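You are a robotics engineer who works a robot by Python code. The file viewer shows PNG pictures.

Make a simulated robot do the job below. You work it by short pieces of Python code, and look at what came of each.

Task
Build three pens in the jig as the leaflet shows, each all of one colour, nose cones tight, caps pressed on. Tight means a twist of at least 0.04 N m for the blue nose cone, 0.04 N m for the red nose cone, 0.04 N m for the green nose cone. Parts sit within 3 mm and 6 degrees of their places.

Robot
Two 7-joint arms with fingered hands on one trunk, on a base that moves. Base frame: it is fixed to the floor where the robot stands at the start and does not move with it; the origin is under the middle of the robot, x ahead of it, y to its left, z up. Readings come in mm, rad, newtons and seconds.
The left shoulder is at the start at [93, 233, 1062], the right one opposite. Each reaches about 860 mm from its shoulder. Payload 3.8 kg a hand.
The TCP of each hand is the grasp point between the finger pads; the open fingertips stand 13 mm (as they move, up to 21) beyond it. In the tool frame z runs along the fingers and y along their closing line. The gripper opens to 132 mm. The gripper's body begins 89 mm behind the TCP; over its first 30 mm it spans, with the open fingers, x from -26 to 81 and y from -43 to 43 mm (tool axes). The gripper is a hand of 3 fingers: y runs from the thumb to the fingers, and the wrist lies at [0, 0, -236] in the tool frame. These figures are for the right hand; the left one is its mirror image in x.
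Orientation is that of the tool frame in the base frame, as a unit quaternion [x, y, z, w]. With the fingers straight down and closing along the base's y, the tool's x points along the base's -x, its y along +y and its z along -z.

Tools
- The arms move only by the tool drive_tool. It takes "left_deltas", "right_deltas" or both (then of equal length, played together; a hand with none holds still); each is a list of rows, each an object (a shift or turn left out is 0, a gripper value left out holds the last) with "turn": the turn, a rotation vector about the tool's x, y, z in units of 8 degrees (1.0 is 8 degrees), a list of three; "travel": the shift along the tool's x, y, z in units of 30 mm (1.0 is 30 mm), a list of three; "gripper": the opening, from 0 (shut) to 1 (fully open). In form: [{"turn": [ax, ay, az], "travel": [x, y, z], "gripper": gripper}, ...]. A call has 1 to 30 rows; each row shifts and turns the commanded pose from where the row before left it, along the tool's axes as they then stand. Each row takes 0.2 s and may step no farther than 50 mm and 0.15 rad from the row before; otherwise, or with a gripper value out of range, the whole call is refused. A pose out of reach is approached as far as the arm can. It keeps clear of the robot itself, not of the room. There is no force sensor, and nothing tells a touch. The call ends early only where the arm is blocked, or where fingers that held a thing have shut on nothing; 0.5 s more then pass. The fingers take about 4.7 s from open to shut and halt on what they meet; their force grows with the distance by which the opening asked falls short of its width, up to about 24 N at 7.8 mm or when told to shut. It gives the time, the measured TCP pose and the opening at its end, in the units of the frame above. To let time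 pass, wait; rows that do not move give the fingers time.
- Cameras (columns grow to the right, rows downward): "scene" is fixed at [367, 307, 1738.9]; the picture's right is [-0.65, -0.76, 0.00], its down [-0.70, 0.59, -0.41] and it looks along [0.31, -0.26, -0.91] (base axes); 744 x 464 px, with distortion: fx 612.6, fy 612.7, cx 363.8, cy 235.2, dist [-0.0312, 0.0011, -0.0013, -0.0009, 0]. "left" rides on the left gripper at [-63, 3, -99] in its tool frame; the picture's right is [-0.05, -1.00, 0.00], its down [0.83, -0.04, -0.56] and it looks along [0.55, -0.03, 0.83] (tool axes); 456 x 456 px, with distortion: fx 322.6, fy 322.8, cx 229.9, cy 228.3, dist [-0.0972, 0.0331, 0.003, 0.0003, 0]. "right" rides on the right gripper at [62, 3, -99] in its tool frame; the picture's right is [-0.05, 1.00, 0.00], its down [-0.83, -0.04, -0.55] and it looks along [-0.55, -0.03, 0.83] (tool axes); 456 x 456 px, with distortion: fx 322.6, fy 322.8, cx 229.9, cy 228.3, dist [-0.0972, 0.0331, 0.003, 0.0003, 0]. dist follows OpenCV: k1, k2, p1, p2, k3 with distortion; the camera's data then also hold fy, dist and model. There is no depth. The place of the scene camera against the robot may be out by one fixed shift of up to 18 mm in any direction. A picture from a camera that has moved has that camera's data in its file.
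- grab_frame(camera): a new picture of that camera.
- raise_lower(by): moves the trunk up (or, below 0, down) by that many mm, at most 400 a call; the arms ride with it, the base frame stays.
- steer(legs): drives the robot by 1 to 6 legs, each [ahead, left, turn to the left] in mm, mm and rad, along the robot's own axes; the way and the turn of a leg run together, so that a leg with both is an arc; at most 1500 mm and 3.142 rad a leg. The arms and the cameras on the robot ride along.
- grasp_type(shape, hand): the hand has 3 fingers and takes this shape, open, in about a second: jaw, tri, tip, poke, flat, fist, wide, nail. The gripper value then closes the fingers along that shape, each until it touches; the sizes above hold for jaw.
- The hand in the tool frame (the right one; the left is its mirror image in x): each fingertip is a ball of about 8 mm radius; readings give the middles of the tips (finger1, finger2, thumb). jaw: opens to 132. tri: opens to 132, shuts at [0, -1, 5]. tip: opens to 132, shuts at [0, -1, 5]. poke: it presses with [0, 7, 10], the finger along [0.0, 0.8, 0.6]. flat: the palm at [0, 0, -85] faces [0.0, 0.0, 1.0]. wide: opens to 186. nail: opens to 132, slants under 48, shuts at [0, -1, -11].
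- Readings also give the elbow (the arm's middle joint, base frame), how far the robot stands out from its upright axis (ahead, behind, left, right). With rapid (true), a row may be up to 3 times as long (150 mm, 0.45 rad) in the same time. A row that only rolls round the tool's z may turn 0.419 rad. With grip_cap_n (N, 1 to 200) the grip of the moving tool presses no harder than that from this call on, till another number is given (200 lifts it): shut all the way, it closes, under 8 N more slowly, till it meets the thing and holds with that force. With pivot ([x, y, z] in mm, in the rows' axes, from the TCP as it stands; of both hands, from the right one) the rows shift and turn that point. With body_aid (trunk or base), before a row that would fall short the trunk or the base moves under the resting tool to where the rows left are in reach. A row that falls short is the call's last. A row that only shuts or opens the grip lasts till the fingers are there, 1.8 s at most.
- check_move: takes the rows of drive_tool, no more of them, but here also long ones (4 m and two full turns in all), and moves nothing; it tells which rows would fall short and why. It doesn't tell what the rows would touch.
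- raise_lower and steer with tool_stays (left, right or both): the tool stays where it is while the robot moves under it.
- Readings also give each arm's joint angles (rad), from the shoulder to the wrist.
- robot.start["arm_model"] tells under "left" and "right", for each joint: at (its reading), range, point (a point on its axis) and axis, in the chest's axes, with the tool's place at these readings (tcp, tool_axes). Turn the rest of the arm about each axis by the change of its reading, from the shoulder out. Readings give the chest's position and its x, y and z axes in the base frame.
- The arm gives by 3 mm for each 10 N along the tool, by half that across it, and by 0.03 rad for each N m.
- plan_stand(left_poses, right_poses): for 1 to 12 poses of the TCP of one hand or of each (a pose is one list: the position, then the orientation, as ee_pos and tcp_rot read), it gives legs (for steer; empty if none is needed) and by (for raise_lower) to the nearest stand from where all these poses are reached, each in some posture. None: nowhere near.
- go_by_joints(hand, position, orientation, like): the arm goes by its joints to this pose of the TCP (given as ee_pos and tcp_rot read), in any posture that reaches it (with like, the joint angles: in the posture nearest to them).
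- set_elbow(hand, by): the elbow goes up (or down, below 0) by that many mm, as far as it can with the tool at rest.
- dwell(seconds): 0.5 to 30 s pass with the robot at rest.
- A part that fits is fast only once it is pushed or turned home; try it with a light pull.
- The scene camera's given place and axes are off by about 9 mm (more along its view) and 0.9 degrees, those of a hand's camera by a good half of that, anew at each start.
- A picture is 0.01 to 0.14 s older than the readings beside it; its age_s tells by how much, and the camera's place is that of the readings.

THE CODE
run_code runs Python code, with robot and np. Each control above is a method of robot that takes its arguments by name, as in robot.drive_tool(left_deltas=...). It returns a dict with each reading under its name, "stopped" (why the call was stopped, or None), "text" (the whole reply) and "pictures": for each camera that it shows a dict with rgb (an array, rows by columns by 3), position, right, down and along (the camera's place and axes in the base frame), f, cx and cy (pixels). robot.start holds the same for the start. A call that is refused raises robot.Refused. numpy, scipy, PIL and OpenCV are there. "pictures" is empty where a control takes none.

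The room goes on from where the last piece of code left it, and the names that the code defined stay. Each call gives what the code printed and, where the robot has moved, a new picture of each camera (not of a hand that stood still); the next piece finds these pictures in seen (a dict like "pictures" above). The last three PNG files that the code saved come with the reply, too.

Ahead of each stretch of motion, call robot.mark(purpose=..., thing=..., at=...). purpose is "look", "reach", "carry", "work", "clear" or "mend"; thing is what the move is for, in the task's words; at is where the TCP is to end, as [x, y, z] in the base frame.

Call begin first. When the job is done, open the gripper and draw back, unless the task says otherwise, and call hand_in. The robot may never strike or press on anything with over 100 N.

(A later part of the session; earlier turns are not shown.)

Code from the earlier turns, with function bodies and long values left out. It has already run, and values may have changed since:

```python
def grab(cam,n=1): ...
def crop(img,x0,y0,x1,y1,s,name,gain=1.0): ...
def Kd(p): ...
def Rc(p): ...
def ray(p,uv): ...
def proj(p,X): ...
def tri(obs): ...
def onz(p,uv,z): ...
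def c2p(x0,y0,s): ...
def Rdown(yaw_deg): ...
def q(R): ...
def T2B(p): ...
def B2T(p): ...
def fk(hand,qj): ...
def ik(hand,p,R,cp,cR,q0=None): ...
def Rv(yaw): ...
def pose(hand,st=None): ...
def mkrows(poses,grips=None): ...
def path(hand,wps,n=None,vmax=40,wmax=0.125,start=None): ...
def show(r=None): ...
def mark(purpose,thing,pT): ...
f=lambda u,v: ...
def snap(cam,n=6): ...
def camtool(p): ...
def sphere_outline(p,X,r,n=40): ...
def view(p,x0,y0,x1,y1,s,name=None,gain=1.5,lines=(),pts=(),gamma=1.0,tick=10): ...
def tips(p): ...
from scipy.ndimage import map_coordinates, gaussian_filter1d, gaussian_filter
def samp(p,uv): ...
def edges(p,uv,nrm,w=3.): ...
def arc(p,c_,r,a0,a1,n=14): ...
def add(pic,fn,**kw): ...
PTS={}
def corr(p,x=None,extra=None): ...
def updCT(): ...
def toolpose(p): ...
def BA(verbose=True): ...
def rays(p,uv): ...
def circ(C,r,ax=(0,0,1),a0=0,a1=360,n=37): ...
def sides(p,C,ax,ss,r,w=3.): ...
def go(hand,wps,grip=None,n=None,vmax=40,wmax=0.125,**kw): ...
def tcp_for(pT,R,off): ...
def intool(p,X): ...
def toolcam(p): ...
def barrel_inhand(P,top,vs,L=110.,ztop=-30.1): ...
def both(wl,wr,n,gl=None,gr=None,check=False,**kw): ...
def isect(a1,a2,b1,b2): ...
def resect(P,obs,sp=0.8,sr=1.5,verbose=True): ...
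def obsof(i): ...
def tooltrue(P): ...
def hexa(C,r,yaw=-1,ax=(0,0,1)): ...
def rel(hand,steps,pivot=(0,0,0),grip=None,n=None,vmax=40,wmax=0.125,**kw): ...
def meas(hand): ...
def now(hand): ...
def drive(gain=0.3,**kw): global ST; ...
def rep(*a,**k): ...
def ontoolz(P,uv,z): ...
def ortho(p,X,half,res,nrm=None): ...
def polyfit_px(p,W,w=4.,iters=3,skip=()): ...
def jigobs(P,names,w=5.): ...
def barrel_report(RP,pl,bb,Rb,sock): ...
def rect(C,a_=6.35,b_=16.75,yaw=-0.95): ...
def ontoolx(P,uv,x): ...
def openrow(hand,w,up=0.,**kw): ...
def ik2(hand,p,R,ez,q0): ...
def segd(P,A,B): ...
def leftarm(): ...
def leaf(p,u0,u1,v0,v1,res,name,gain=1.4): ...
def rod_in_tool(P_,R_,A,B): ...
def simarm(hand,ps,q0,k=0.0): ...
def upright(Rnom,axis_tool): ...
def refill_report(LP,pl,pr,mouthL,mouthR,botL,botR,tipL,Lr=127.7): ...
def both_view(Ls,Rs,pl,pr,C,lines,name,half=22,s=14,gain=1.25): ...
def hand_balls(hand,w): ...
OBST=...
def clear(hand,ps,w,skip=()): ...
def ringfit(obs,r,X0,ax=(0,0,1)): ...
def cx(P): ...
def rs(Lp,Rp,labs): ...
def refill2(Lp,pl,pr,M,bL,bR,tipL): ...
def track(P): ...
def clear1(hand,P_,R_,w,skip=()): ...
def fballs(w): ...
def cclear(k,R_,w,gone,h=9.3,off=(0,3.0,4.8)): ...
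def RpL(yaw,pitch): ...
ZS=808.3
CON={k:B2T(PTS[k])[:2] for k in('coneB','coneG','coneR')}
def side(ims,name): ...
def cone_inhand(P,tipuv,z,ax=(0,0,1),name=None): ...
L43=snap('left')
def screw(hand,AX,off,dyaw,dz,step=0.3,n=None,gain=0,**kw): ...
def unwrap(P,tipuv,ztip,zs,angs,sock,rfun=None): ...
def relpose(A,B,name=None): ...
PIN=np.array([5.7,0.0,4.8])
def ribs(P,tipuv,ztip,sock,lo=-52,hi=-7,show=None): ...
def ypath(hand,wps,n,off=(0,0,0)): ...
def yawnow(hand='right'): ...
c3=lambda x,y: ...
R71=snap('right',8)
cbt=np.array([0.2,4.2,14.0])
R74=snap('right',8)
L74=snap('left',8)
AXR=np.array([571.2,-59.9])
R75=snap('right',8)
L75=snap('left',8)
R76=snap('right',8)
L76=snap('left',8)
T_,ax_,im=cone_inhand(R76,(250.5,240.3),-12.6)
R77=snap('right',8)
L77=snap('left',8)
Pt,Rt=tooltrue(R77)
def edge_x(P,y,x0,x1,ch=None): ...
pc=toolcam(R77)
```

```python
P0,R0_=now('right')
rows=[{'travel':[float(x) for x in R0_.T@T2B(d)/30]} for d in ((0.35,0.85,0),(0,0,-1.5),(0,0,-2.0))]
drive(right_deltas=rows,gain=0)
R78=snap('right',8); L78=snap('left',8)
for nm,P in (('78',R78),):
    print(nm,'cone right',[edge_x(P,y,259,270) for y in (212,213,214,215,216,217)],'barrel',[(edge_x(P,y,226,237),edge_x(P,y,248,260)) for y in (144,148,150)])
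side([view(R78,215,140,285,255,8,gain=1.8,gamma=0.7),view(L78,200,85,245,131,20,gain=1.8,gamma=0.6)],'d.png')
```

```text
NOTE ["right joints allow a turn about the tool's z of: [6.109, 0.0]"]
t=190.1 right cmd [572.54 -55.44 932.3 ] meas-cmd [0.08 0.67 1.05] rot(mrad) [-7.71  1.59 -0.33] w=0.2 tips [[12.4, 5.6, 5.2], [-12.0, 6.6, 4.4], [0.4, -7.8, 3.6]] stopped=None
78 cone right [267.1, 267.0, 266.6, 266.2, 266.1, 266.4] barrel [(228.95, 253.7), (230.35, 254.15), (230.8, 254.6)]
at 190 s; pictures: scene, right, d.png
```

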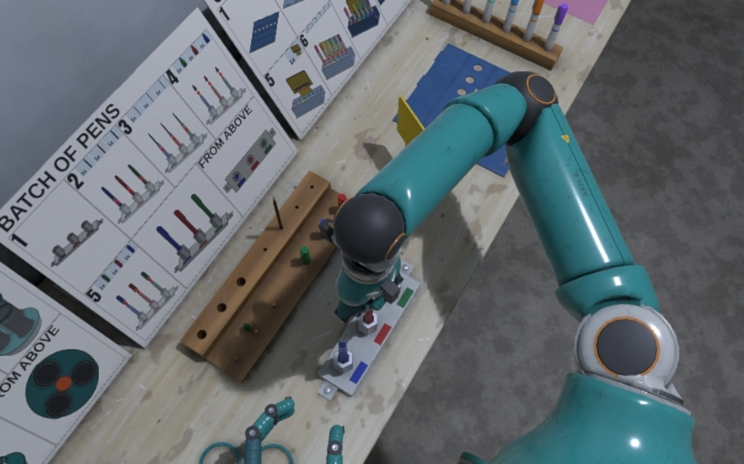

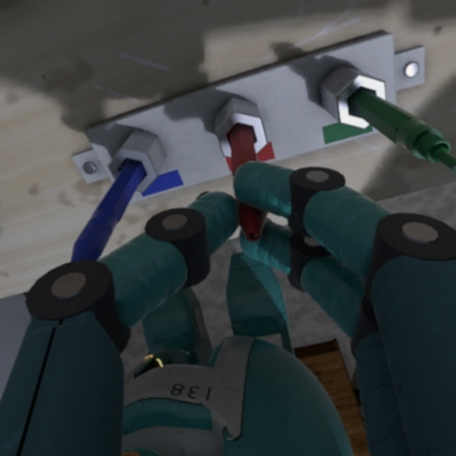

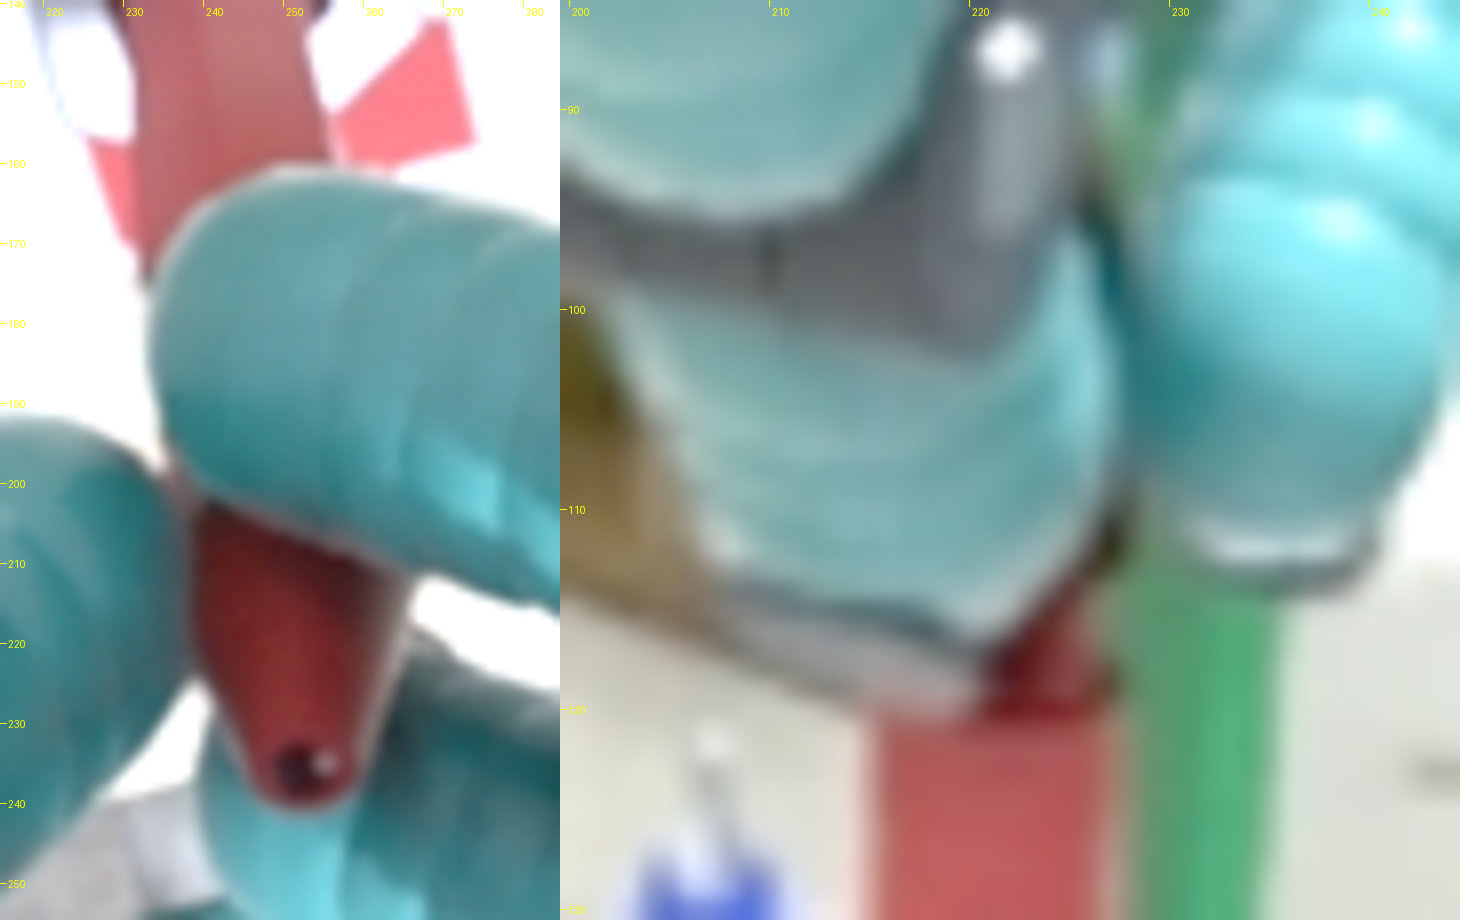

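```python
AXR=np.array([571.4,-59.4]); OFF2=np.array([0,3.8,4.8])
rel('right',[((0,0,-3.0),None)],n=1,gain=0)
mark('work','red nose cone',tcp_for([*AXR,923.5],Rv(-175),OFF2))
R79=snap('right',4)
screw('right',AXR,OFF2,340,(0.3,1.0),step=0.36)
R80=snap('right',8)
side([view(x,215,140,285,265,8,gain=1.8,gamma=0.7) for x in (R79,R80)],'d.png')
```

```text
NOTE ["right joints allow a turn about the tool's z of: [6.109, 0.0]"]
t=190.5 right cmd [572.54 -55.44 929.3 ] meas-cmd [-0.57  0.37  2.1 ] rot(mrad) [-7.34 -0.34 -0.75] w=0.2 tips [[12.4, 5.6, 5.2], [-12.0, 6.6, 4.4], [0.4, -7.8, 3.6]] stopped=None
yaw -195.0 -> -535.0 pivot from [571.56 -59.11 924.5 ] rows 18
NOTE ["right joints allow a turn about the tool's z of: [0.175, -5.934]"]
t=194.7 right cmd [571.07 -55.61 928.  ] meas-cmd [-1.08  1.17  1.65] rot(mrad) [-4.23  3.91  1.19] w=0.2 tips [[11.6, 5.0, 5.0], [-12.0, 6.6, 4.4], [0.3, -7.1, 3.4]] stopped=None
at 195 s; pictures: scene, right, d.png
```

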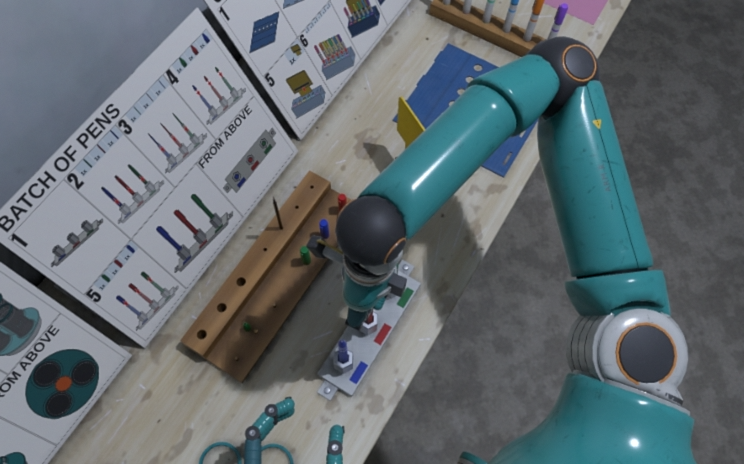

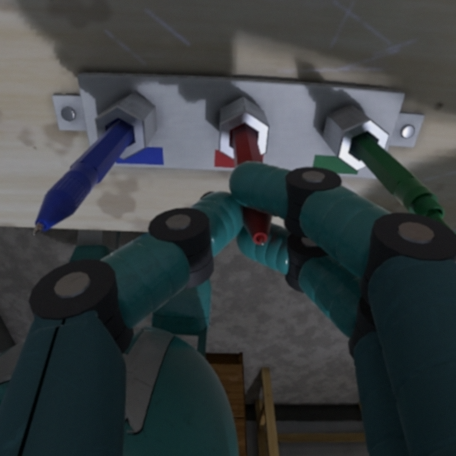

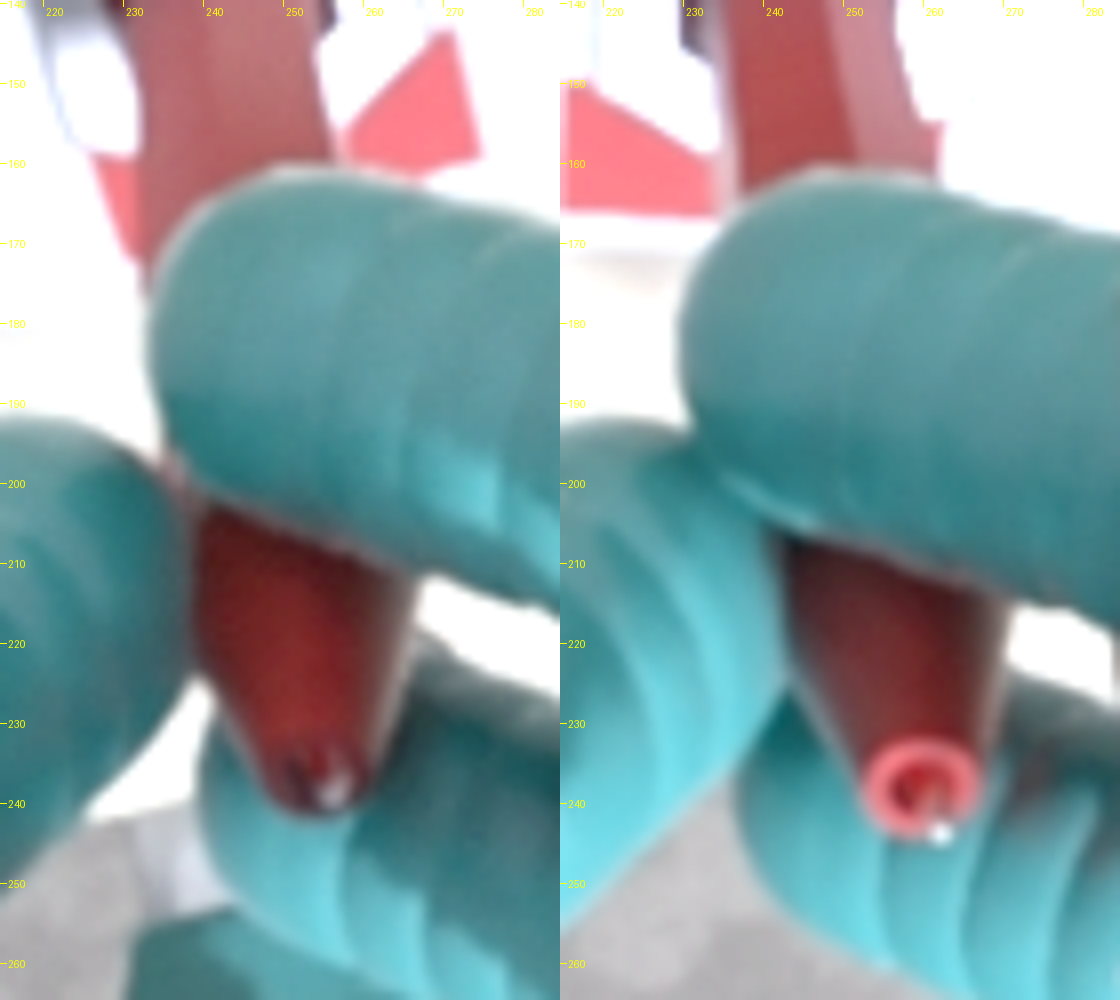

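```python
def rewind(name,AX,off,z,yaw=165):
    mark('reach',name,tcp_for([*AX,z],Rv(yaw),off))
    drive(right_deltas=[{'gripper':16/132}],gain=0)
    P0,R0_=now('right'); z0=(P0+R0_@off)[2]
    screw('right',AX,off,-(yaw-yawnow()),(0,z0-z),step=0.4,gain=0.0)
def stroke(name,AX,off,deg,cap,dz=1.0,step=0.36):
    P0,R0_=now('right'); z0=(P0+R0_@off)[2]
    mark('work',name,tcp_for([*AX,z0-dz],Rv(yawnow()-deg),off))
    drive(right_deltas=[{'gripper':0.0}],grip_cap_n=cap,gain=0)
    screw('right',AX,off,deg,(0.2,dz),step=step)
CH=np.array([-0.2,3.2,4.8])
rewind('red nose cone',AXR,CH,921.6); R81=snap('right',6)
stroke('red nose cone',AXR,OFF2,340,4); R82=snap('right',4)
rewind('red nose cone',AXR,CH,920.6); R83=snap('right',6)
side([view(x,215,160,285,265,8,gain=1.8,gamma=0.7) for x in (R81,R82,R83)],'d.png')
```

```text
NOTE ["right joints allow a turn about the tool's z of: [0.175, -5.934]"]
t=196.0 right cmd [571.07 -55.61 928.  ] meas-cmd [-0.45  0.04  1.15] rot(mrad) [-4.54  3.89  0.41] w=15.9 tips [[11.5, 16.8, 5.7], [-12.1, 17.0, 4.9], [-0.3, -16.3, 4.4]] stopped=None
yaw -175.0 -> 165.0 pivot from [571.15 -58.82 923.2 ] rows 16
NOTE ["right joints allow a turn about the tool's z of: [6.109, 0.0]"]
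t=199.6 right cmd [572.42 -56.36 926.4 ] meas-cmd [-0.58  1.73  0.67] rot(mrad) [-4.4   0.92  0.21] w=15.5 tips [[12.1, 15.8, 5.9], [-12.0, 15.7, 4.7], [-0.3, -16.3, 4.4]] stopped=None
NOTE ["right joints allow a turn about the tool's z of: [6.109, 0.0]"]
t=200.9 right cmd [572.42 -56.36 926.4 ] meas-cmd [-1.37  0.83  0.29] rot(mrad) [-4.22  1.22 -2.31] w=0.0 tips [[12.0, 6.8, 6.3], [-12.1, 7.6, 5.7], [-0.6, -8.0, 4.7]] stopped=None
yaw -195.0 -> -535.0 pivot from [571.44 -60.03 921.6 ] rows 18
NOTE ["right joints allow a turn about the tool's z of: [0.175, -5.934]"]
t=204.9 right cmd [571.07 -55.61 925.2 ] meas-cmd [0.56 1.2  0.59] rot(mrad) [-2.22  2.61  1.87] w=0.0 tips [[12.4, 5.3, 5.1], [-12.1, 7.6, 5.7], [-0.6, -8.0, 4.7]] stopped=None
NOTE ["right joints allow a turn about the tool's z of: [0.175, -5.934]"]
t=206.0 right cmd [571.07 -55.61 925.2 ] meas-cmd [0.39 1.46 0.7 ] rot(mrad) [-2.27  1.9   3.91] w=16.3 tips [[12.3, 16.2, 5.7], [-11.5, 16.8, 4.3], [0.2, -17.6, 3.9]] stopped=None
yaw -175.0 -> 165.0 pivot from [571.15 -58.82 920.4 ] rows 16
NOTE ["right joints allow a turn about the tool's z of: [6.109, 0.0]"]
t=209.7 right cmd [572.42 -56.36 925.4 ] meas-cmd [-0.9   1.79  0.14] rot(mrad) [-6.84 -0.67 -0.45] w=15.6 tips [[12.3, 16.2, 5.7], [-12.0, 15.6, 5.1], [0.2, -17.6, 3.9]] stopped=None
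at 210 s; pictures: scene, right, d.png
```

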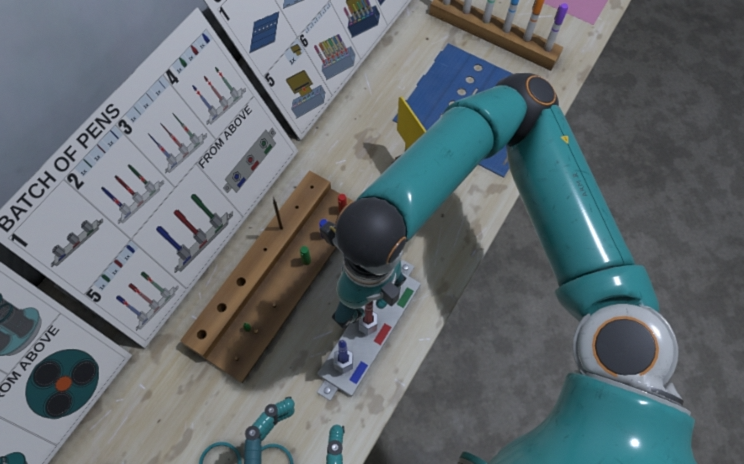

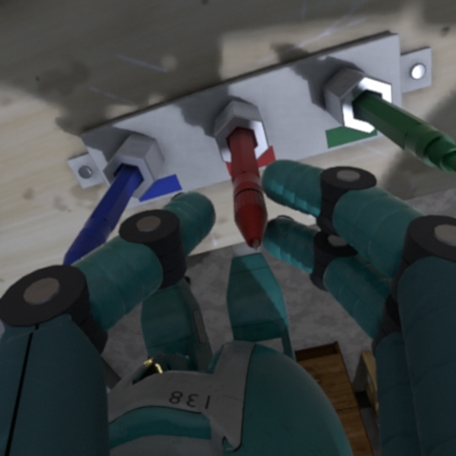

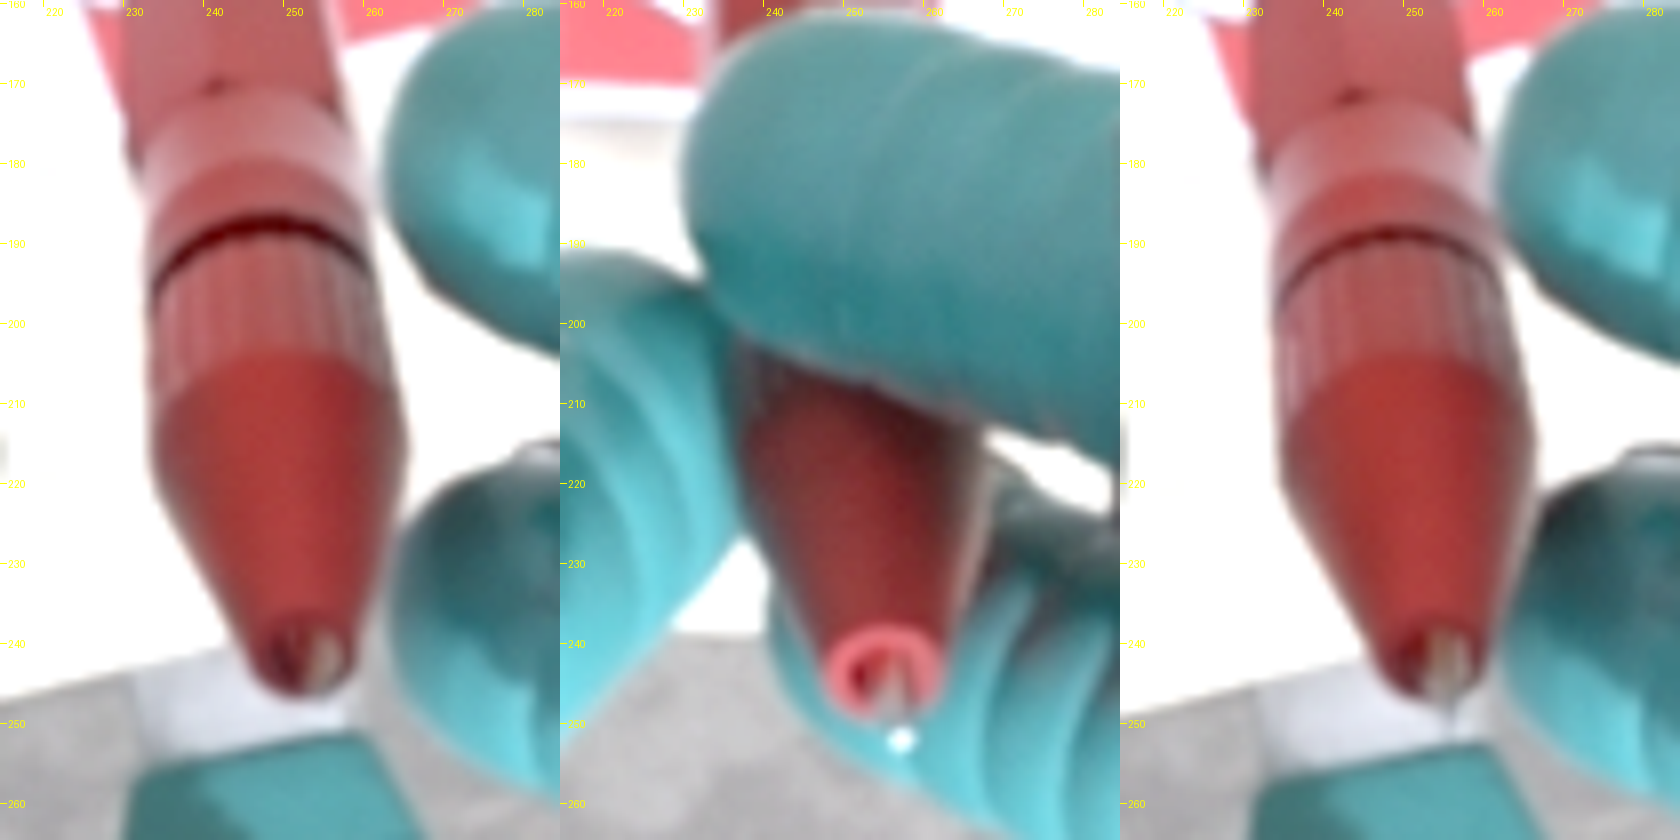

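```python
AXR=np.array([571.6,-60.0])
stroke('red nose cone',AXR,OFF2,340,4,dz=0.8); R84=snap('right',4)
rewind('red nose cone',AXR,PIN,920.4); R85=snap('right',10)
pc=toolcam(R85)
side([view(R84,205,150,285,265,8,gain=1.8,gamma=0.7),view(R85,205,150,285,265,8,gain=1.8,gamma=0.7,pts=[proj(pc,np.array([5.7,0,-13.2]))])],'d.png')
```

```text
NOTE ["right joints allow a turn about the tool's z of: [6.109, 0.0]"]
t=210.9 right cmd [572.42 -56.36 925.4 ] meas-cmd [-0.91  2.04  0.04] rot(mrad) [-6.79 -0.82 -0.04] w=0.3 tips [[12.2, 7.9, 5.1], [-12.3, 7.5, 5.1], [0.3, -7.8, 3.7]] stopped=None
yaw -195.0 -> -535.0 pivot from [571.44 -60.03 920.6 ] rows 18
NOTE ["right joints allow a turn about the tool's z of: [0.175, -5.934]"]
t=215.1 right cmd [571.27 -56.21 924.4 ] meas-cmd [-0.41  1.12  0.74] rot(mrad) [-4.14 -0.93  0.23] w=0.0 tips [[12.2, 7.9, 5.1], [-12.3, 7.5, 5.1], [0.3, -7.8, 3.7]] stopped=None
NOTE ["right joints allow a turn about the tool's z of: [0.175, -5.934]"]
t=216.2 right cmd [571.27 -56.21 924.4 ] meas-cmd [-0.4   1.13  0.69] rot(mrad) [-4.24 -0.98 -0.09] w=17.0 tips [[12.1, 15.6, 4.1], [-12.0, 16.5, 4.9], [0.2, -16.6, 4.2]] stopped=None
yaw -175.0 -> 165.0 pivot from [576.95 -55.72 919.6 ] rows 16
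Traceback (most recent call last):
  File "code123", line 3, in <module>
    rewind('red nose cone',AXR,PIN,920.4); R85=snap('right',10)
    ~~~~~~^^^^^^^^^^^^^^^^^^^^^^^^^^^^^^^
  File "code122", line 5, in rewind
    screw('right',AX,off,-(yaw-yawnow()),(0,z0-z),step=0.4,gain=0.0)
    ~~~~~^^^^^^^^^^^^^^^^^^^^^^^^^^^^^^^^^^^^^^^^^^^^^^^^^^^^^^^^^^^
  File "code88", line 12, in screw
    return drive(**{hand+'_deltas':mkrows(ps)},gain=gain,**kw)
  File "code26", line 9, in drive
    r=robot.drive_tool(**kw); ST=r
Refused: row 1 steps farther than a row can; nothing moved
at 216 s; pictures: scene, right
```

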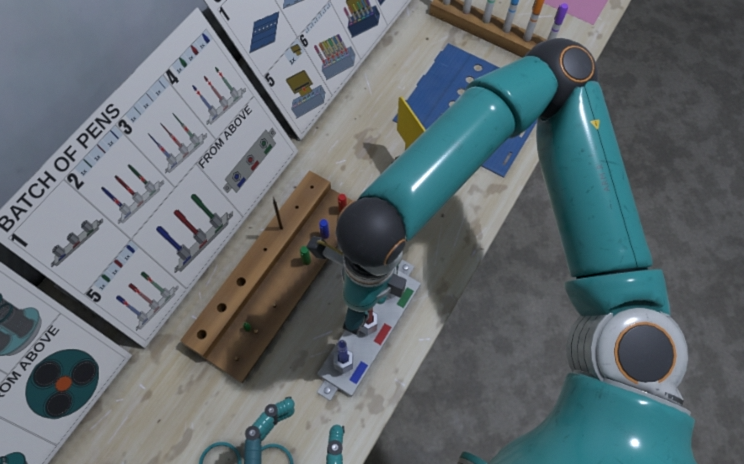

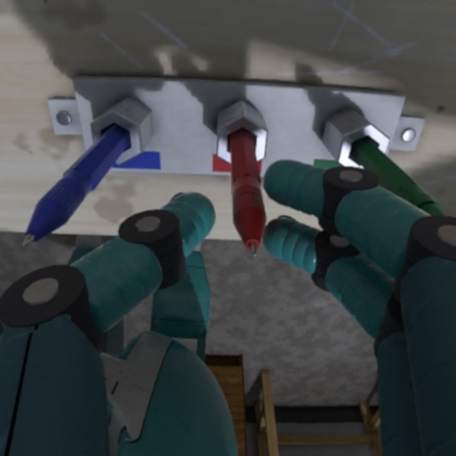

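```python
R84b=snap('right',8)
screw('right',AXR,PIN,-340,(0,-0.8),step=0.4,gain=0.0,rapid=True); R85=snap('right',10)
pc=toolcam(R85)
side([view(R84b,205,150,285,265,8,gain=1.8,gamma=0.7),view(R85,205,150,285,265,8,gain=1.8,gamma=0.7,pts=[proj(pc,np.array([5.7,0,-13.2]))])],'d.png')
```

```text
yaw -175.0 -> 165.0 pivot from [576.95 -55.72 919.6 ] rows 16
NOTE ["right joints allow a turn about the tool's z of: [6.109, 0.0]"]
t=219.9 right cmd [566.09 -58.52 925.2 ] meas-cmd [-0.27  0.86  1.  ] rot(mrad) [-5.79 -2.81  1.23] w=16.7 tips [[12.1, 15.6, 4.1], [-12.0, 16.5, 4.9], [0.2, -16.6, 4.2]] stopped=None
at 220 s; pictures: scene, right, d.png
```

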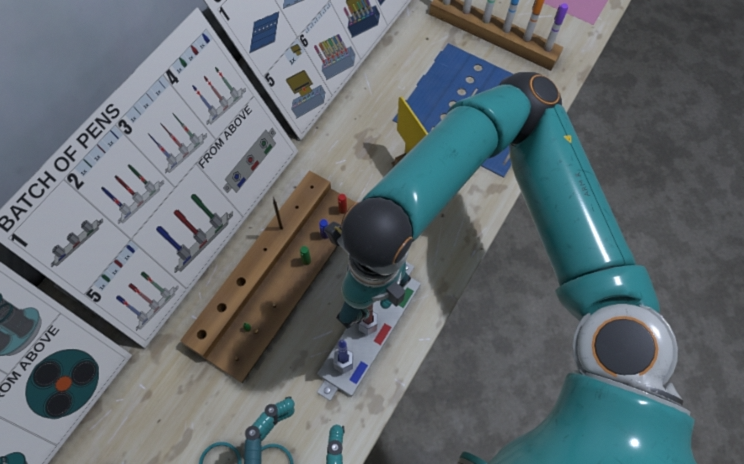

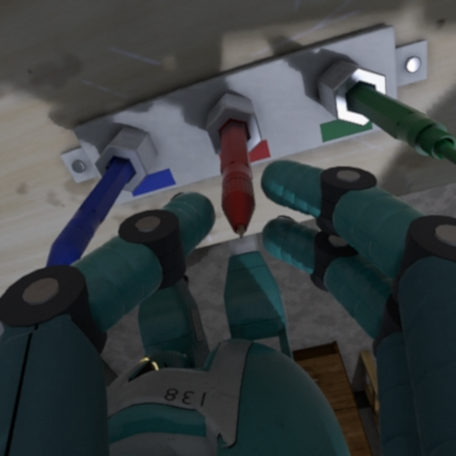

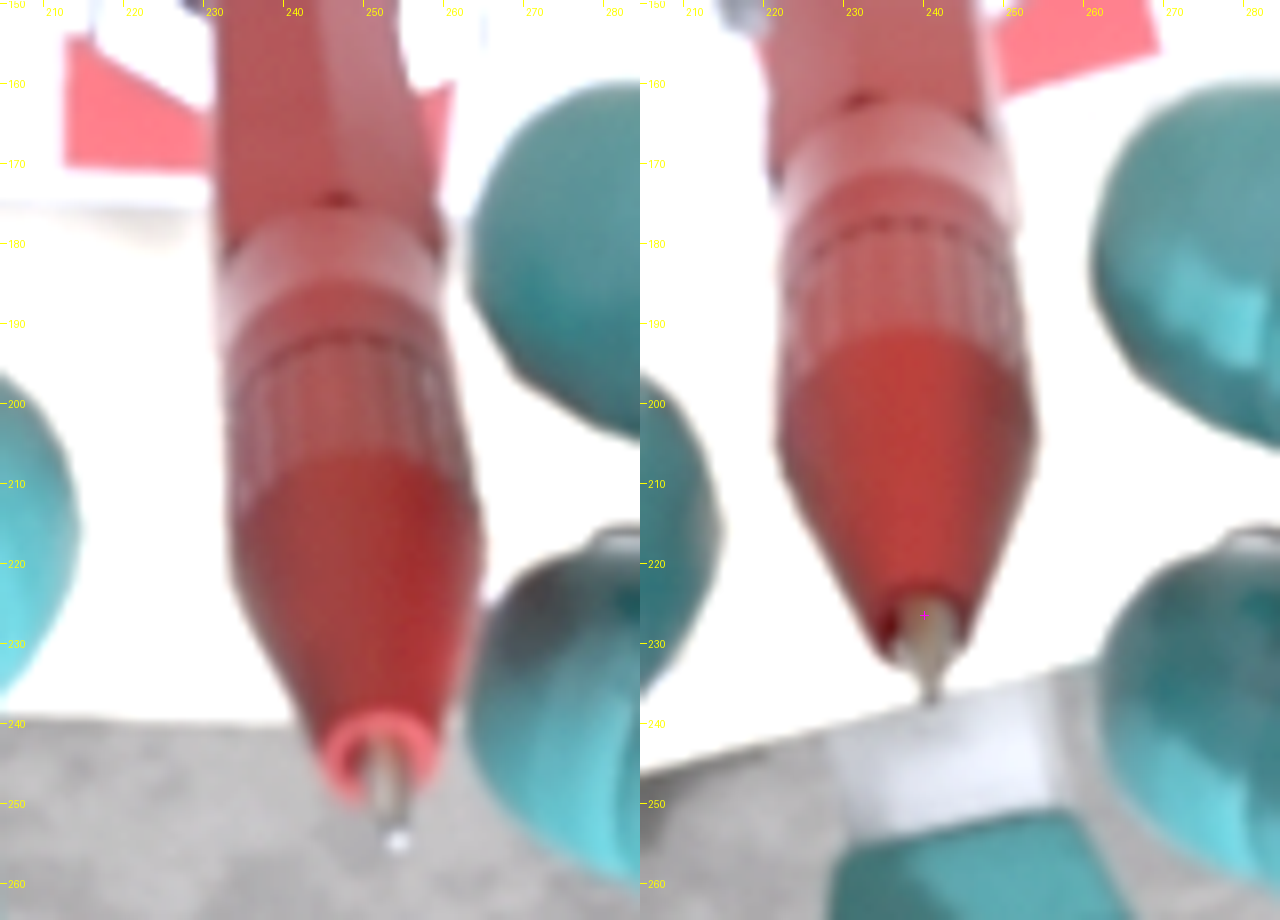

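```python
stroke('red nose cone',AXR,PIN,190,12,dz=0.2,step=0.25); R86=snap('right',10); L86=snap('left',6)
side([view(R86,205,150,285,265,8,gain=1.8,gamma=0.7),view(L86,195,75,250,190,8,gain=1.5,gamma=0.7)],'d.png')
```

```text
NOTE ["right joints allow a turn about the tool's z of: [6.109, 0.0]"]
t=221.2 right cmd [566.09 -58.52 925.2 ] meas-cmd [0.1  1.36 1.45] rot(mrad) [-5.52 -2.85 -3.31] w=4.5 tips [[11.6, 11.4, 4.3], [-13.0, 2.9, 2.8], [-0.3, -9.6, 3.1]] stopped=None
yaw -195.0 -> -385.0 pivot from [571.6 -60.  920.4] rows 15
NOTE ["right joints allow a turn about the tool's z of: [2.793, -3.316]"]
t=224.6 right cmd [576.77 -62.41 924.8 ] meas-cmd [-3.56  0.15  0.56] rot(mrad) [-6.54  1.9  -0.63] w=1.4 tips [[11.3, 8.1, 4.0], [-11.5, -0.5, 0.7], [0.4, -8.3, 3.5]] stopped=None
at 225 s; pictures: scene, right, d.png
```

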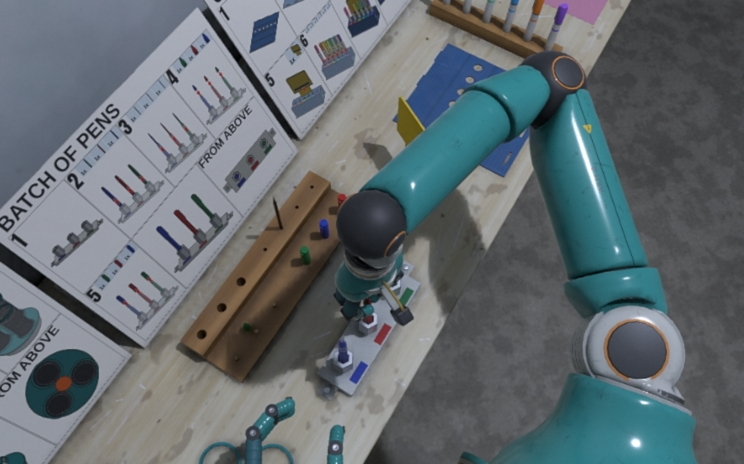

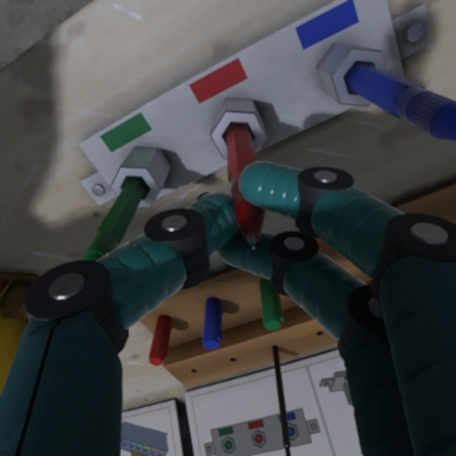

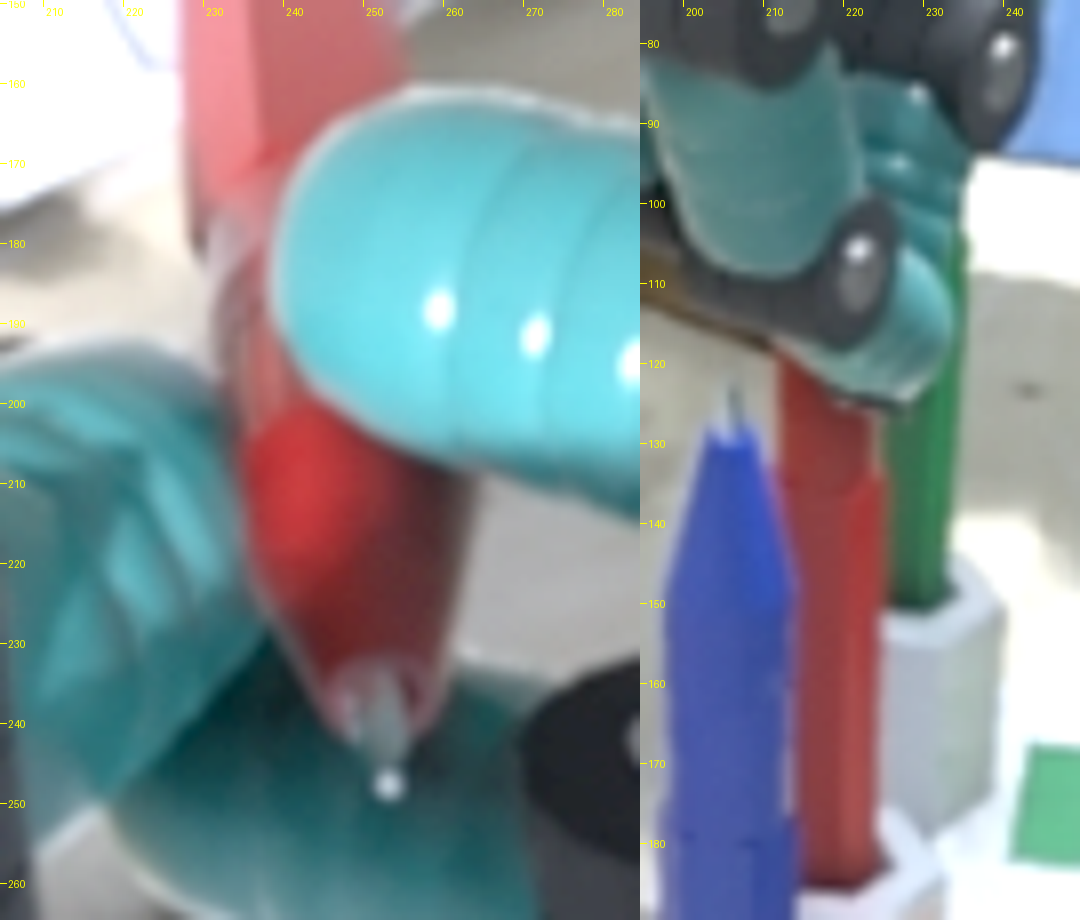

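```python
mark('mend','red nose cone',B2T(now('right')[0]))
drive(right_deltas=[{'gripper':16/132}],gain=0)
R87=snap('right',10); L87=snap('left',6); relpose(R86,R87); pc=toolcam(R87)
side([view(R87,205,150,285,265,8,gain=1.8,gamma=0.7,pts=[proj(pc,np.array([5.7,0,-13.2]))]),view(L87,195,75,250,190,8,gain=1.5,gamma=0.7)],'d.png')
```

```text
NOTE ["right joints allow a turn about the tool's z of: [2.793, -3.316]"]
t=225.9 right cmd [576.77 -62.41 924.8 ] meas-cmd [-0.2   1.61  1.59] rot(mrad) [-7.5   0.99 -1.99] w=15.7 tips [[12.0, 16.5, 3.9], [-11.9, 15.5, 5.2], [0.4, -16.9, 3.5]] stopped=None
n 160 floor 0 med 1.39 tool shift [-2.4   0.57 -1.16] rot mrad [-4.6  -1.31  1.15] sd [ 0.93  2.21  1.01 12.1   4.78  3.39]
at 226 s; pictures: scene, right, d.png
```

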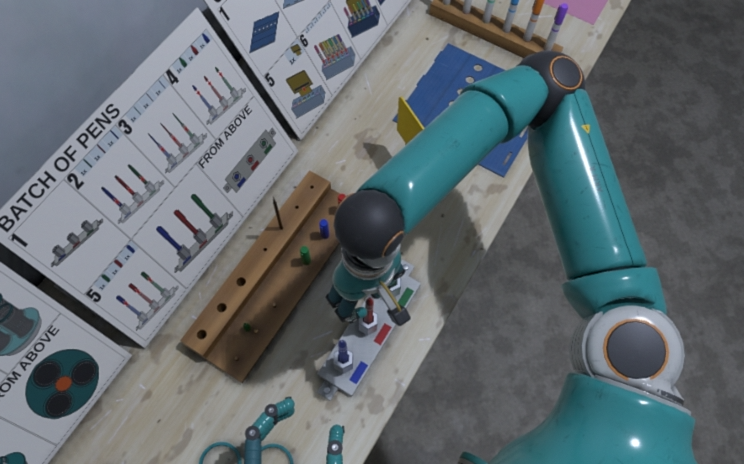

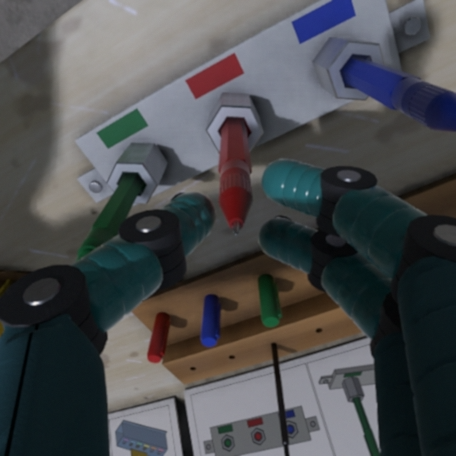

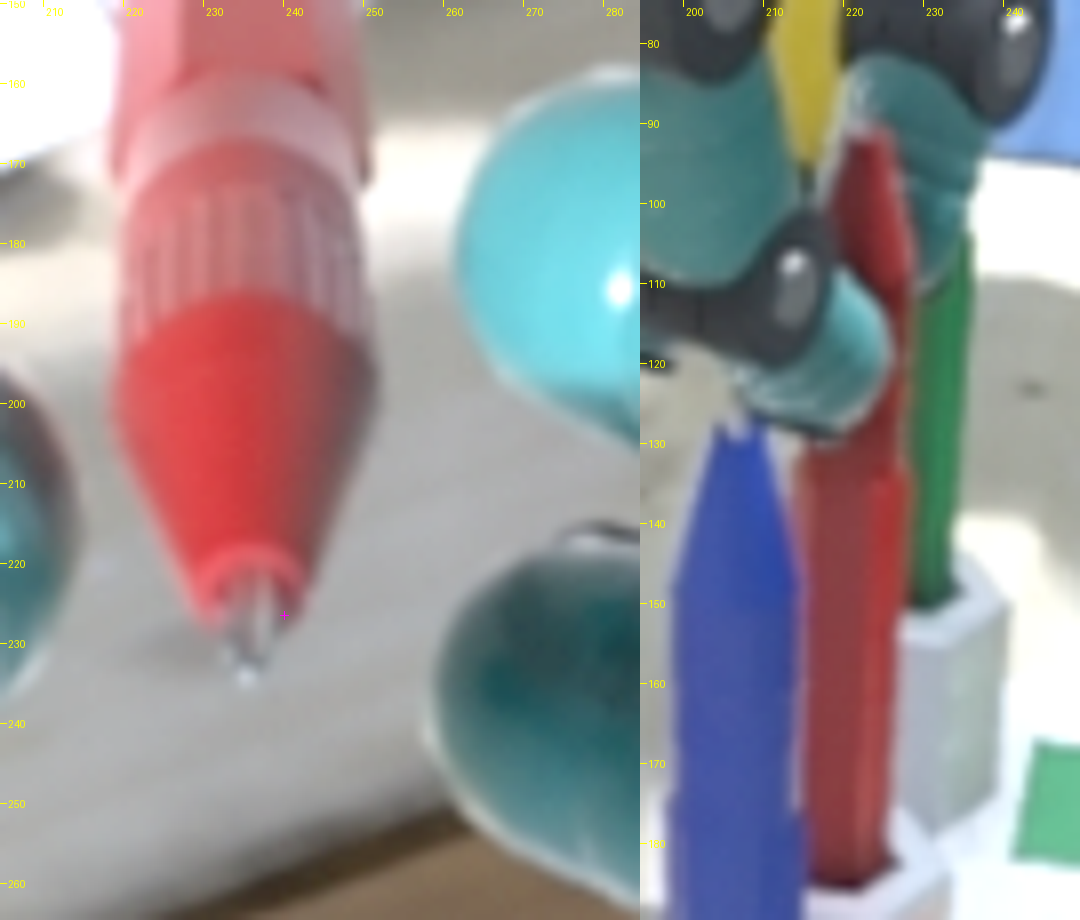

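```python
mark('work','red nose cone',tcp_for([*AXR,920],Rv(-62),PIN))
drive(right_deltas=[{'travel':[1.0/30,-1.0/30,0.3/30]},{'gripper':0.0}],grip_cap_n=12,gain=0)
R88=snap('right',10)
P0,R0_=now('right'); AXn=B2T(P0+R0_@PIN)[:2]
screw('right',AXn,PIN,28,(0.,0.),n=4); R89=snap('right',10)
screw('right',AXn,PIN,9,(0.,0.),n=2); R90=snap('right',10)
side([view(x,215,155,265,240,11,gain=1.6,gamma=0.75) for x in (R88,R89,R90)],'d.png')
```

```text
NOTE ["right joints allow a turn about the tool's z of: [2.793, -3.316]"]
t=227.6 right cmd [575.44 -62.89 924.5 ] meas-cmd [-1.19 -0.12  2.  ] rot(mrad) [-6.79  2.22 -0.9 ] w=0.9 tips [[12.1, 11.2, 6.2], [-12.4, 1.1, 2.7], [0.0, -9.2, 3.7]] stopped=None
yaw -25.0 -> -53.0 pivot from [570.27 -60.48 919.7 ] rows 4
NOTE ["right joints allow a turn about the tool's z of: [2.269, -3.84]"]
t=228.9 right cmd [573.7  -65.04 924.5 ] meas-cmd [-0.85 -0.15  1.32] rot(mrad) [-3.76  2.26 -0.01] w=1.9 tips [[12.1, 11.2, 6.2], [-12.3, 5.4, 2.6], [0.3, -10.0, 4.2]] stopped=None
yaw -53.0 -> -62.0 pivot from [570.27 -60.48 919.7 ] rows 2
NOTE ["right joints allow a turn about the tool's z of: [2.094, -3.84]"]
t=229.5 right cmd [572.95 -65.52 924.5 ] meas-cmd [-1.69  1.    1.94] rot(mrad) [-3.83  2.6   4.55] w=2.0 tips [[12.8, 10.0, 6.2], [-12.3, 5.4, 2.6], [0.3, -10.0, 4.2]] stopped=None
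at 230 s; pictures: scene, right, d.png
```

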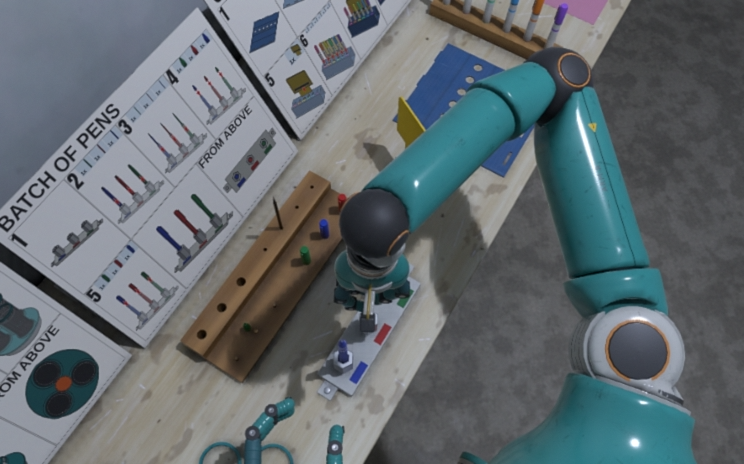

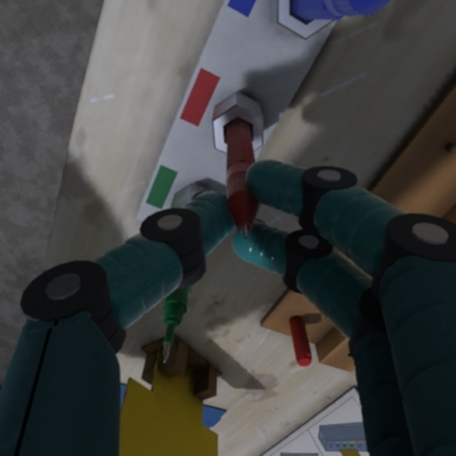

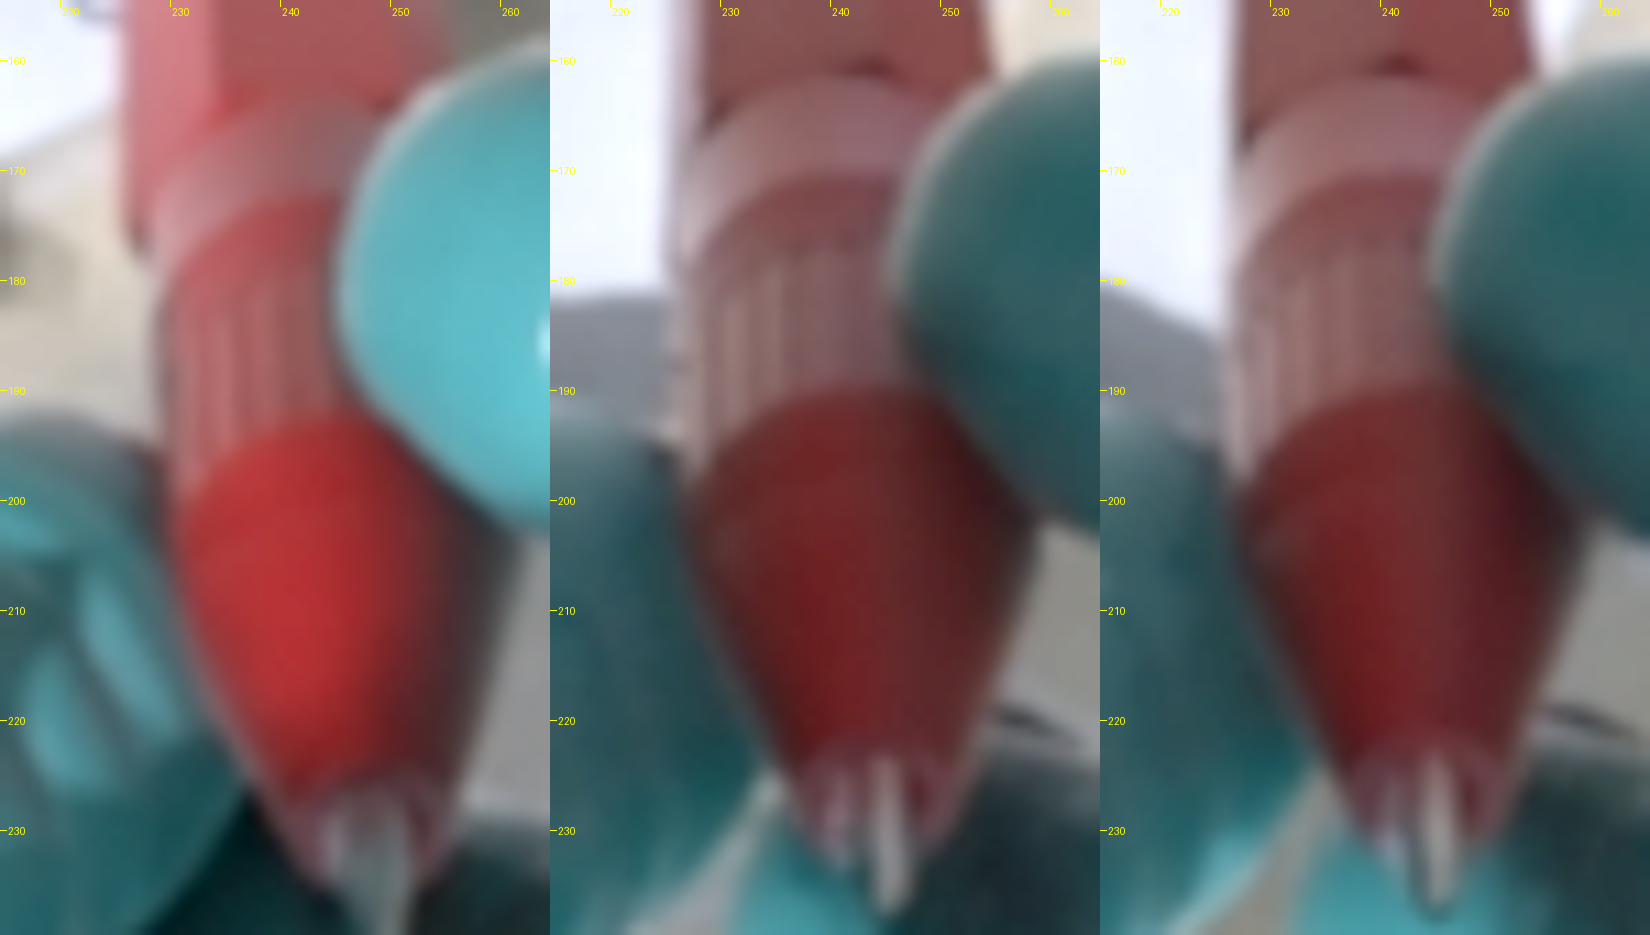

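```python
_=[ribs(P,uv,937.9,AXR,lo=3,hi=52) for P,uv in ((R87,(235.7,223.4)),(R88,(248,230.5)),(R89,(243.7,227.7)),(R90,(244.3,227.2)))]
mark('clear','red nose cone',(573,-65,962))
drive(right_deltas=[{'gripper':17/132}],gain=0.3)
OFFG=np.array([0,2.3,4.8]); c0=B2T(now('right')[0]+now('right')[1]@OFFG); y0=yawnow(); OBST.pop('coneR',None)
ps=ypath('right',[(0,None,y0),(0.2,[c0[0],c0[1],957],y0+3),(0.5,[640,-15,950],-35),(0.85,[724,37,878],-8),(1,[*CON['coneG'],ZS+8.4+32],-6)],15,OFFG)
print(clear('right',ps[2:],14)); print(robot.check_move(right_deltas=mkrows(ps))['text'][:100])
mark('reach','green nose cone',tcp_for([*CON['coneG'],ZS+8.4],Rv(-6),OFFG))
drive(right_deltas=mkrows(ps,[None]*6+[8.5/132]*9))
R91=snap('right',8); L91=snap('left',6)
pr=corr(R91); names=['coneG','peg1','peg2','peg3','holeR','holeB','holeG','rackL']
view(R91,0,0,456,456,3,'a.png',pts=[proj(pr,PTS[k]) for k in names],tick=20,gamma=0.8)
side([view(L91,185,50,255,245,6,gain=1.4,gamma=0.7)],'b.png')
```

```text
az 153.1 rib phase 5.7 amp 1.56 hex corners [-39.5  27. ] rib-hex [0.2 8.7] world hex [53.6  0.1] world rib 8.8
az 157.8 rib phase 4.6 amp 1.42 hex corners [-32.5  25. ] rib-hex [7.1 9.6] world hex [5.3 2.8] world rib 12.4
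az 127.2 rib phase 9.6 amp 1.36 hex corners [-12.5] rib-hex [7.1] world hex [54.7] world rib 1.8
az 119.1 rib phase 2.9 amp 1.09 hex corners [-38.5  -4.5] rib-hex [11.4  7.4] world hex [20.6 54.6] world rib 2.0
NOTE ["right joints allow a turn about the tool's z of: [2.094, -3.84]"]
t=230.7 right cmd [572.95 -65.52 924.5 ] meas-cmd [-1.37  0.95  1.91] rot(mrad) [-4.01  2.46  4.73] w=17.0 tips [[12.5, 16.6, 5.0], [-11.9, 15.3, 5.0], [-0.2, -17.7, 4.0]] stopped=None
max step 31.3 max turn 0.104
{'K': 110, 'penR': 2, 'penG': 42, 'penB': 35, 'capR': 188, 'capB': 134, 'capG': 83, 'hub': 163, 'coneG': 18, 'peg1': 40, 'peg2': 28, 'peg3': 37, 'lefthand': 70}
every row is in reach
right fingertips at the last pose, as now bent (base frame): [[667.0, 273.0, 8
NOTE ["right joints allow a turn about the tool's z of: [3.316, -2.618]"]
t=234.1 right cmd [729.31  37.82 853.5 ] meas-cmd [-0.69  0.   -0.73] rot(mrad) [-1.65  2.61 -3.12] w=8.5 tips [[12.1, 12.4, 4.8], [-11.8, 11.8, 4.4], [0.0, -12.9, 4.0]] stopped=None
at 234 s; pictures: scene, right, a.png, b.png
```

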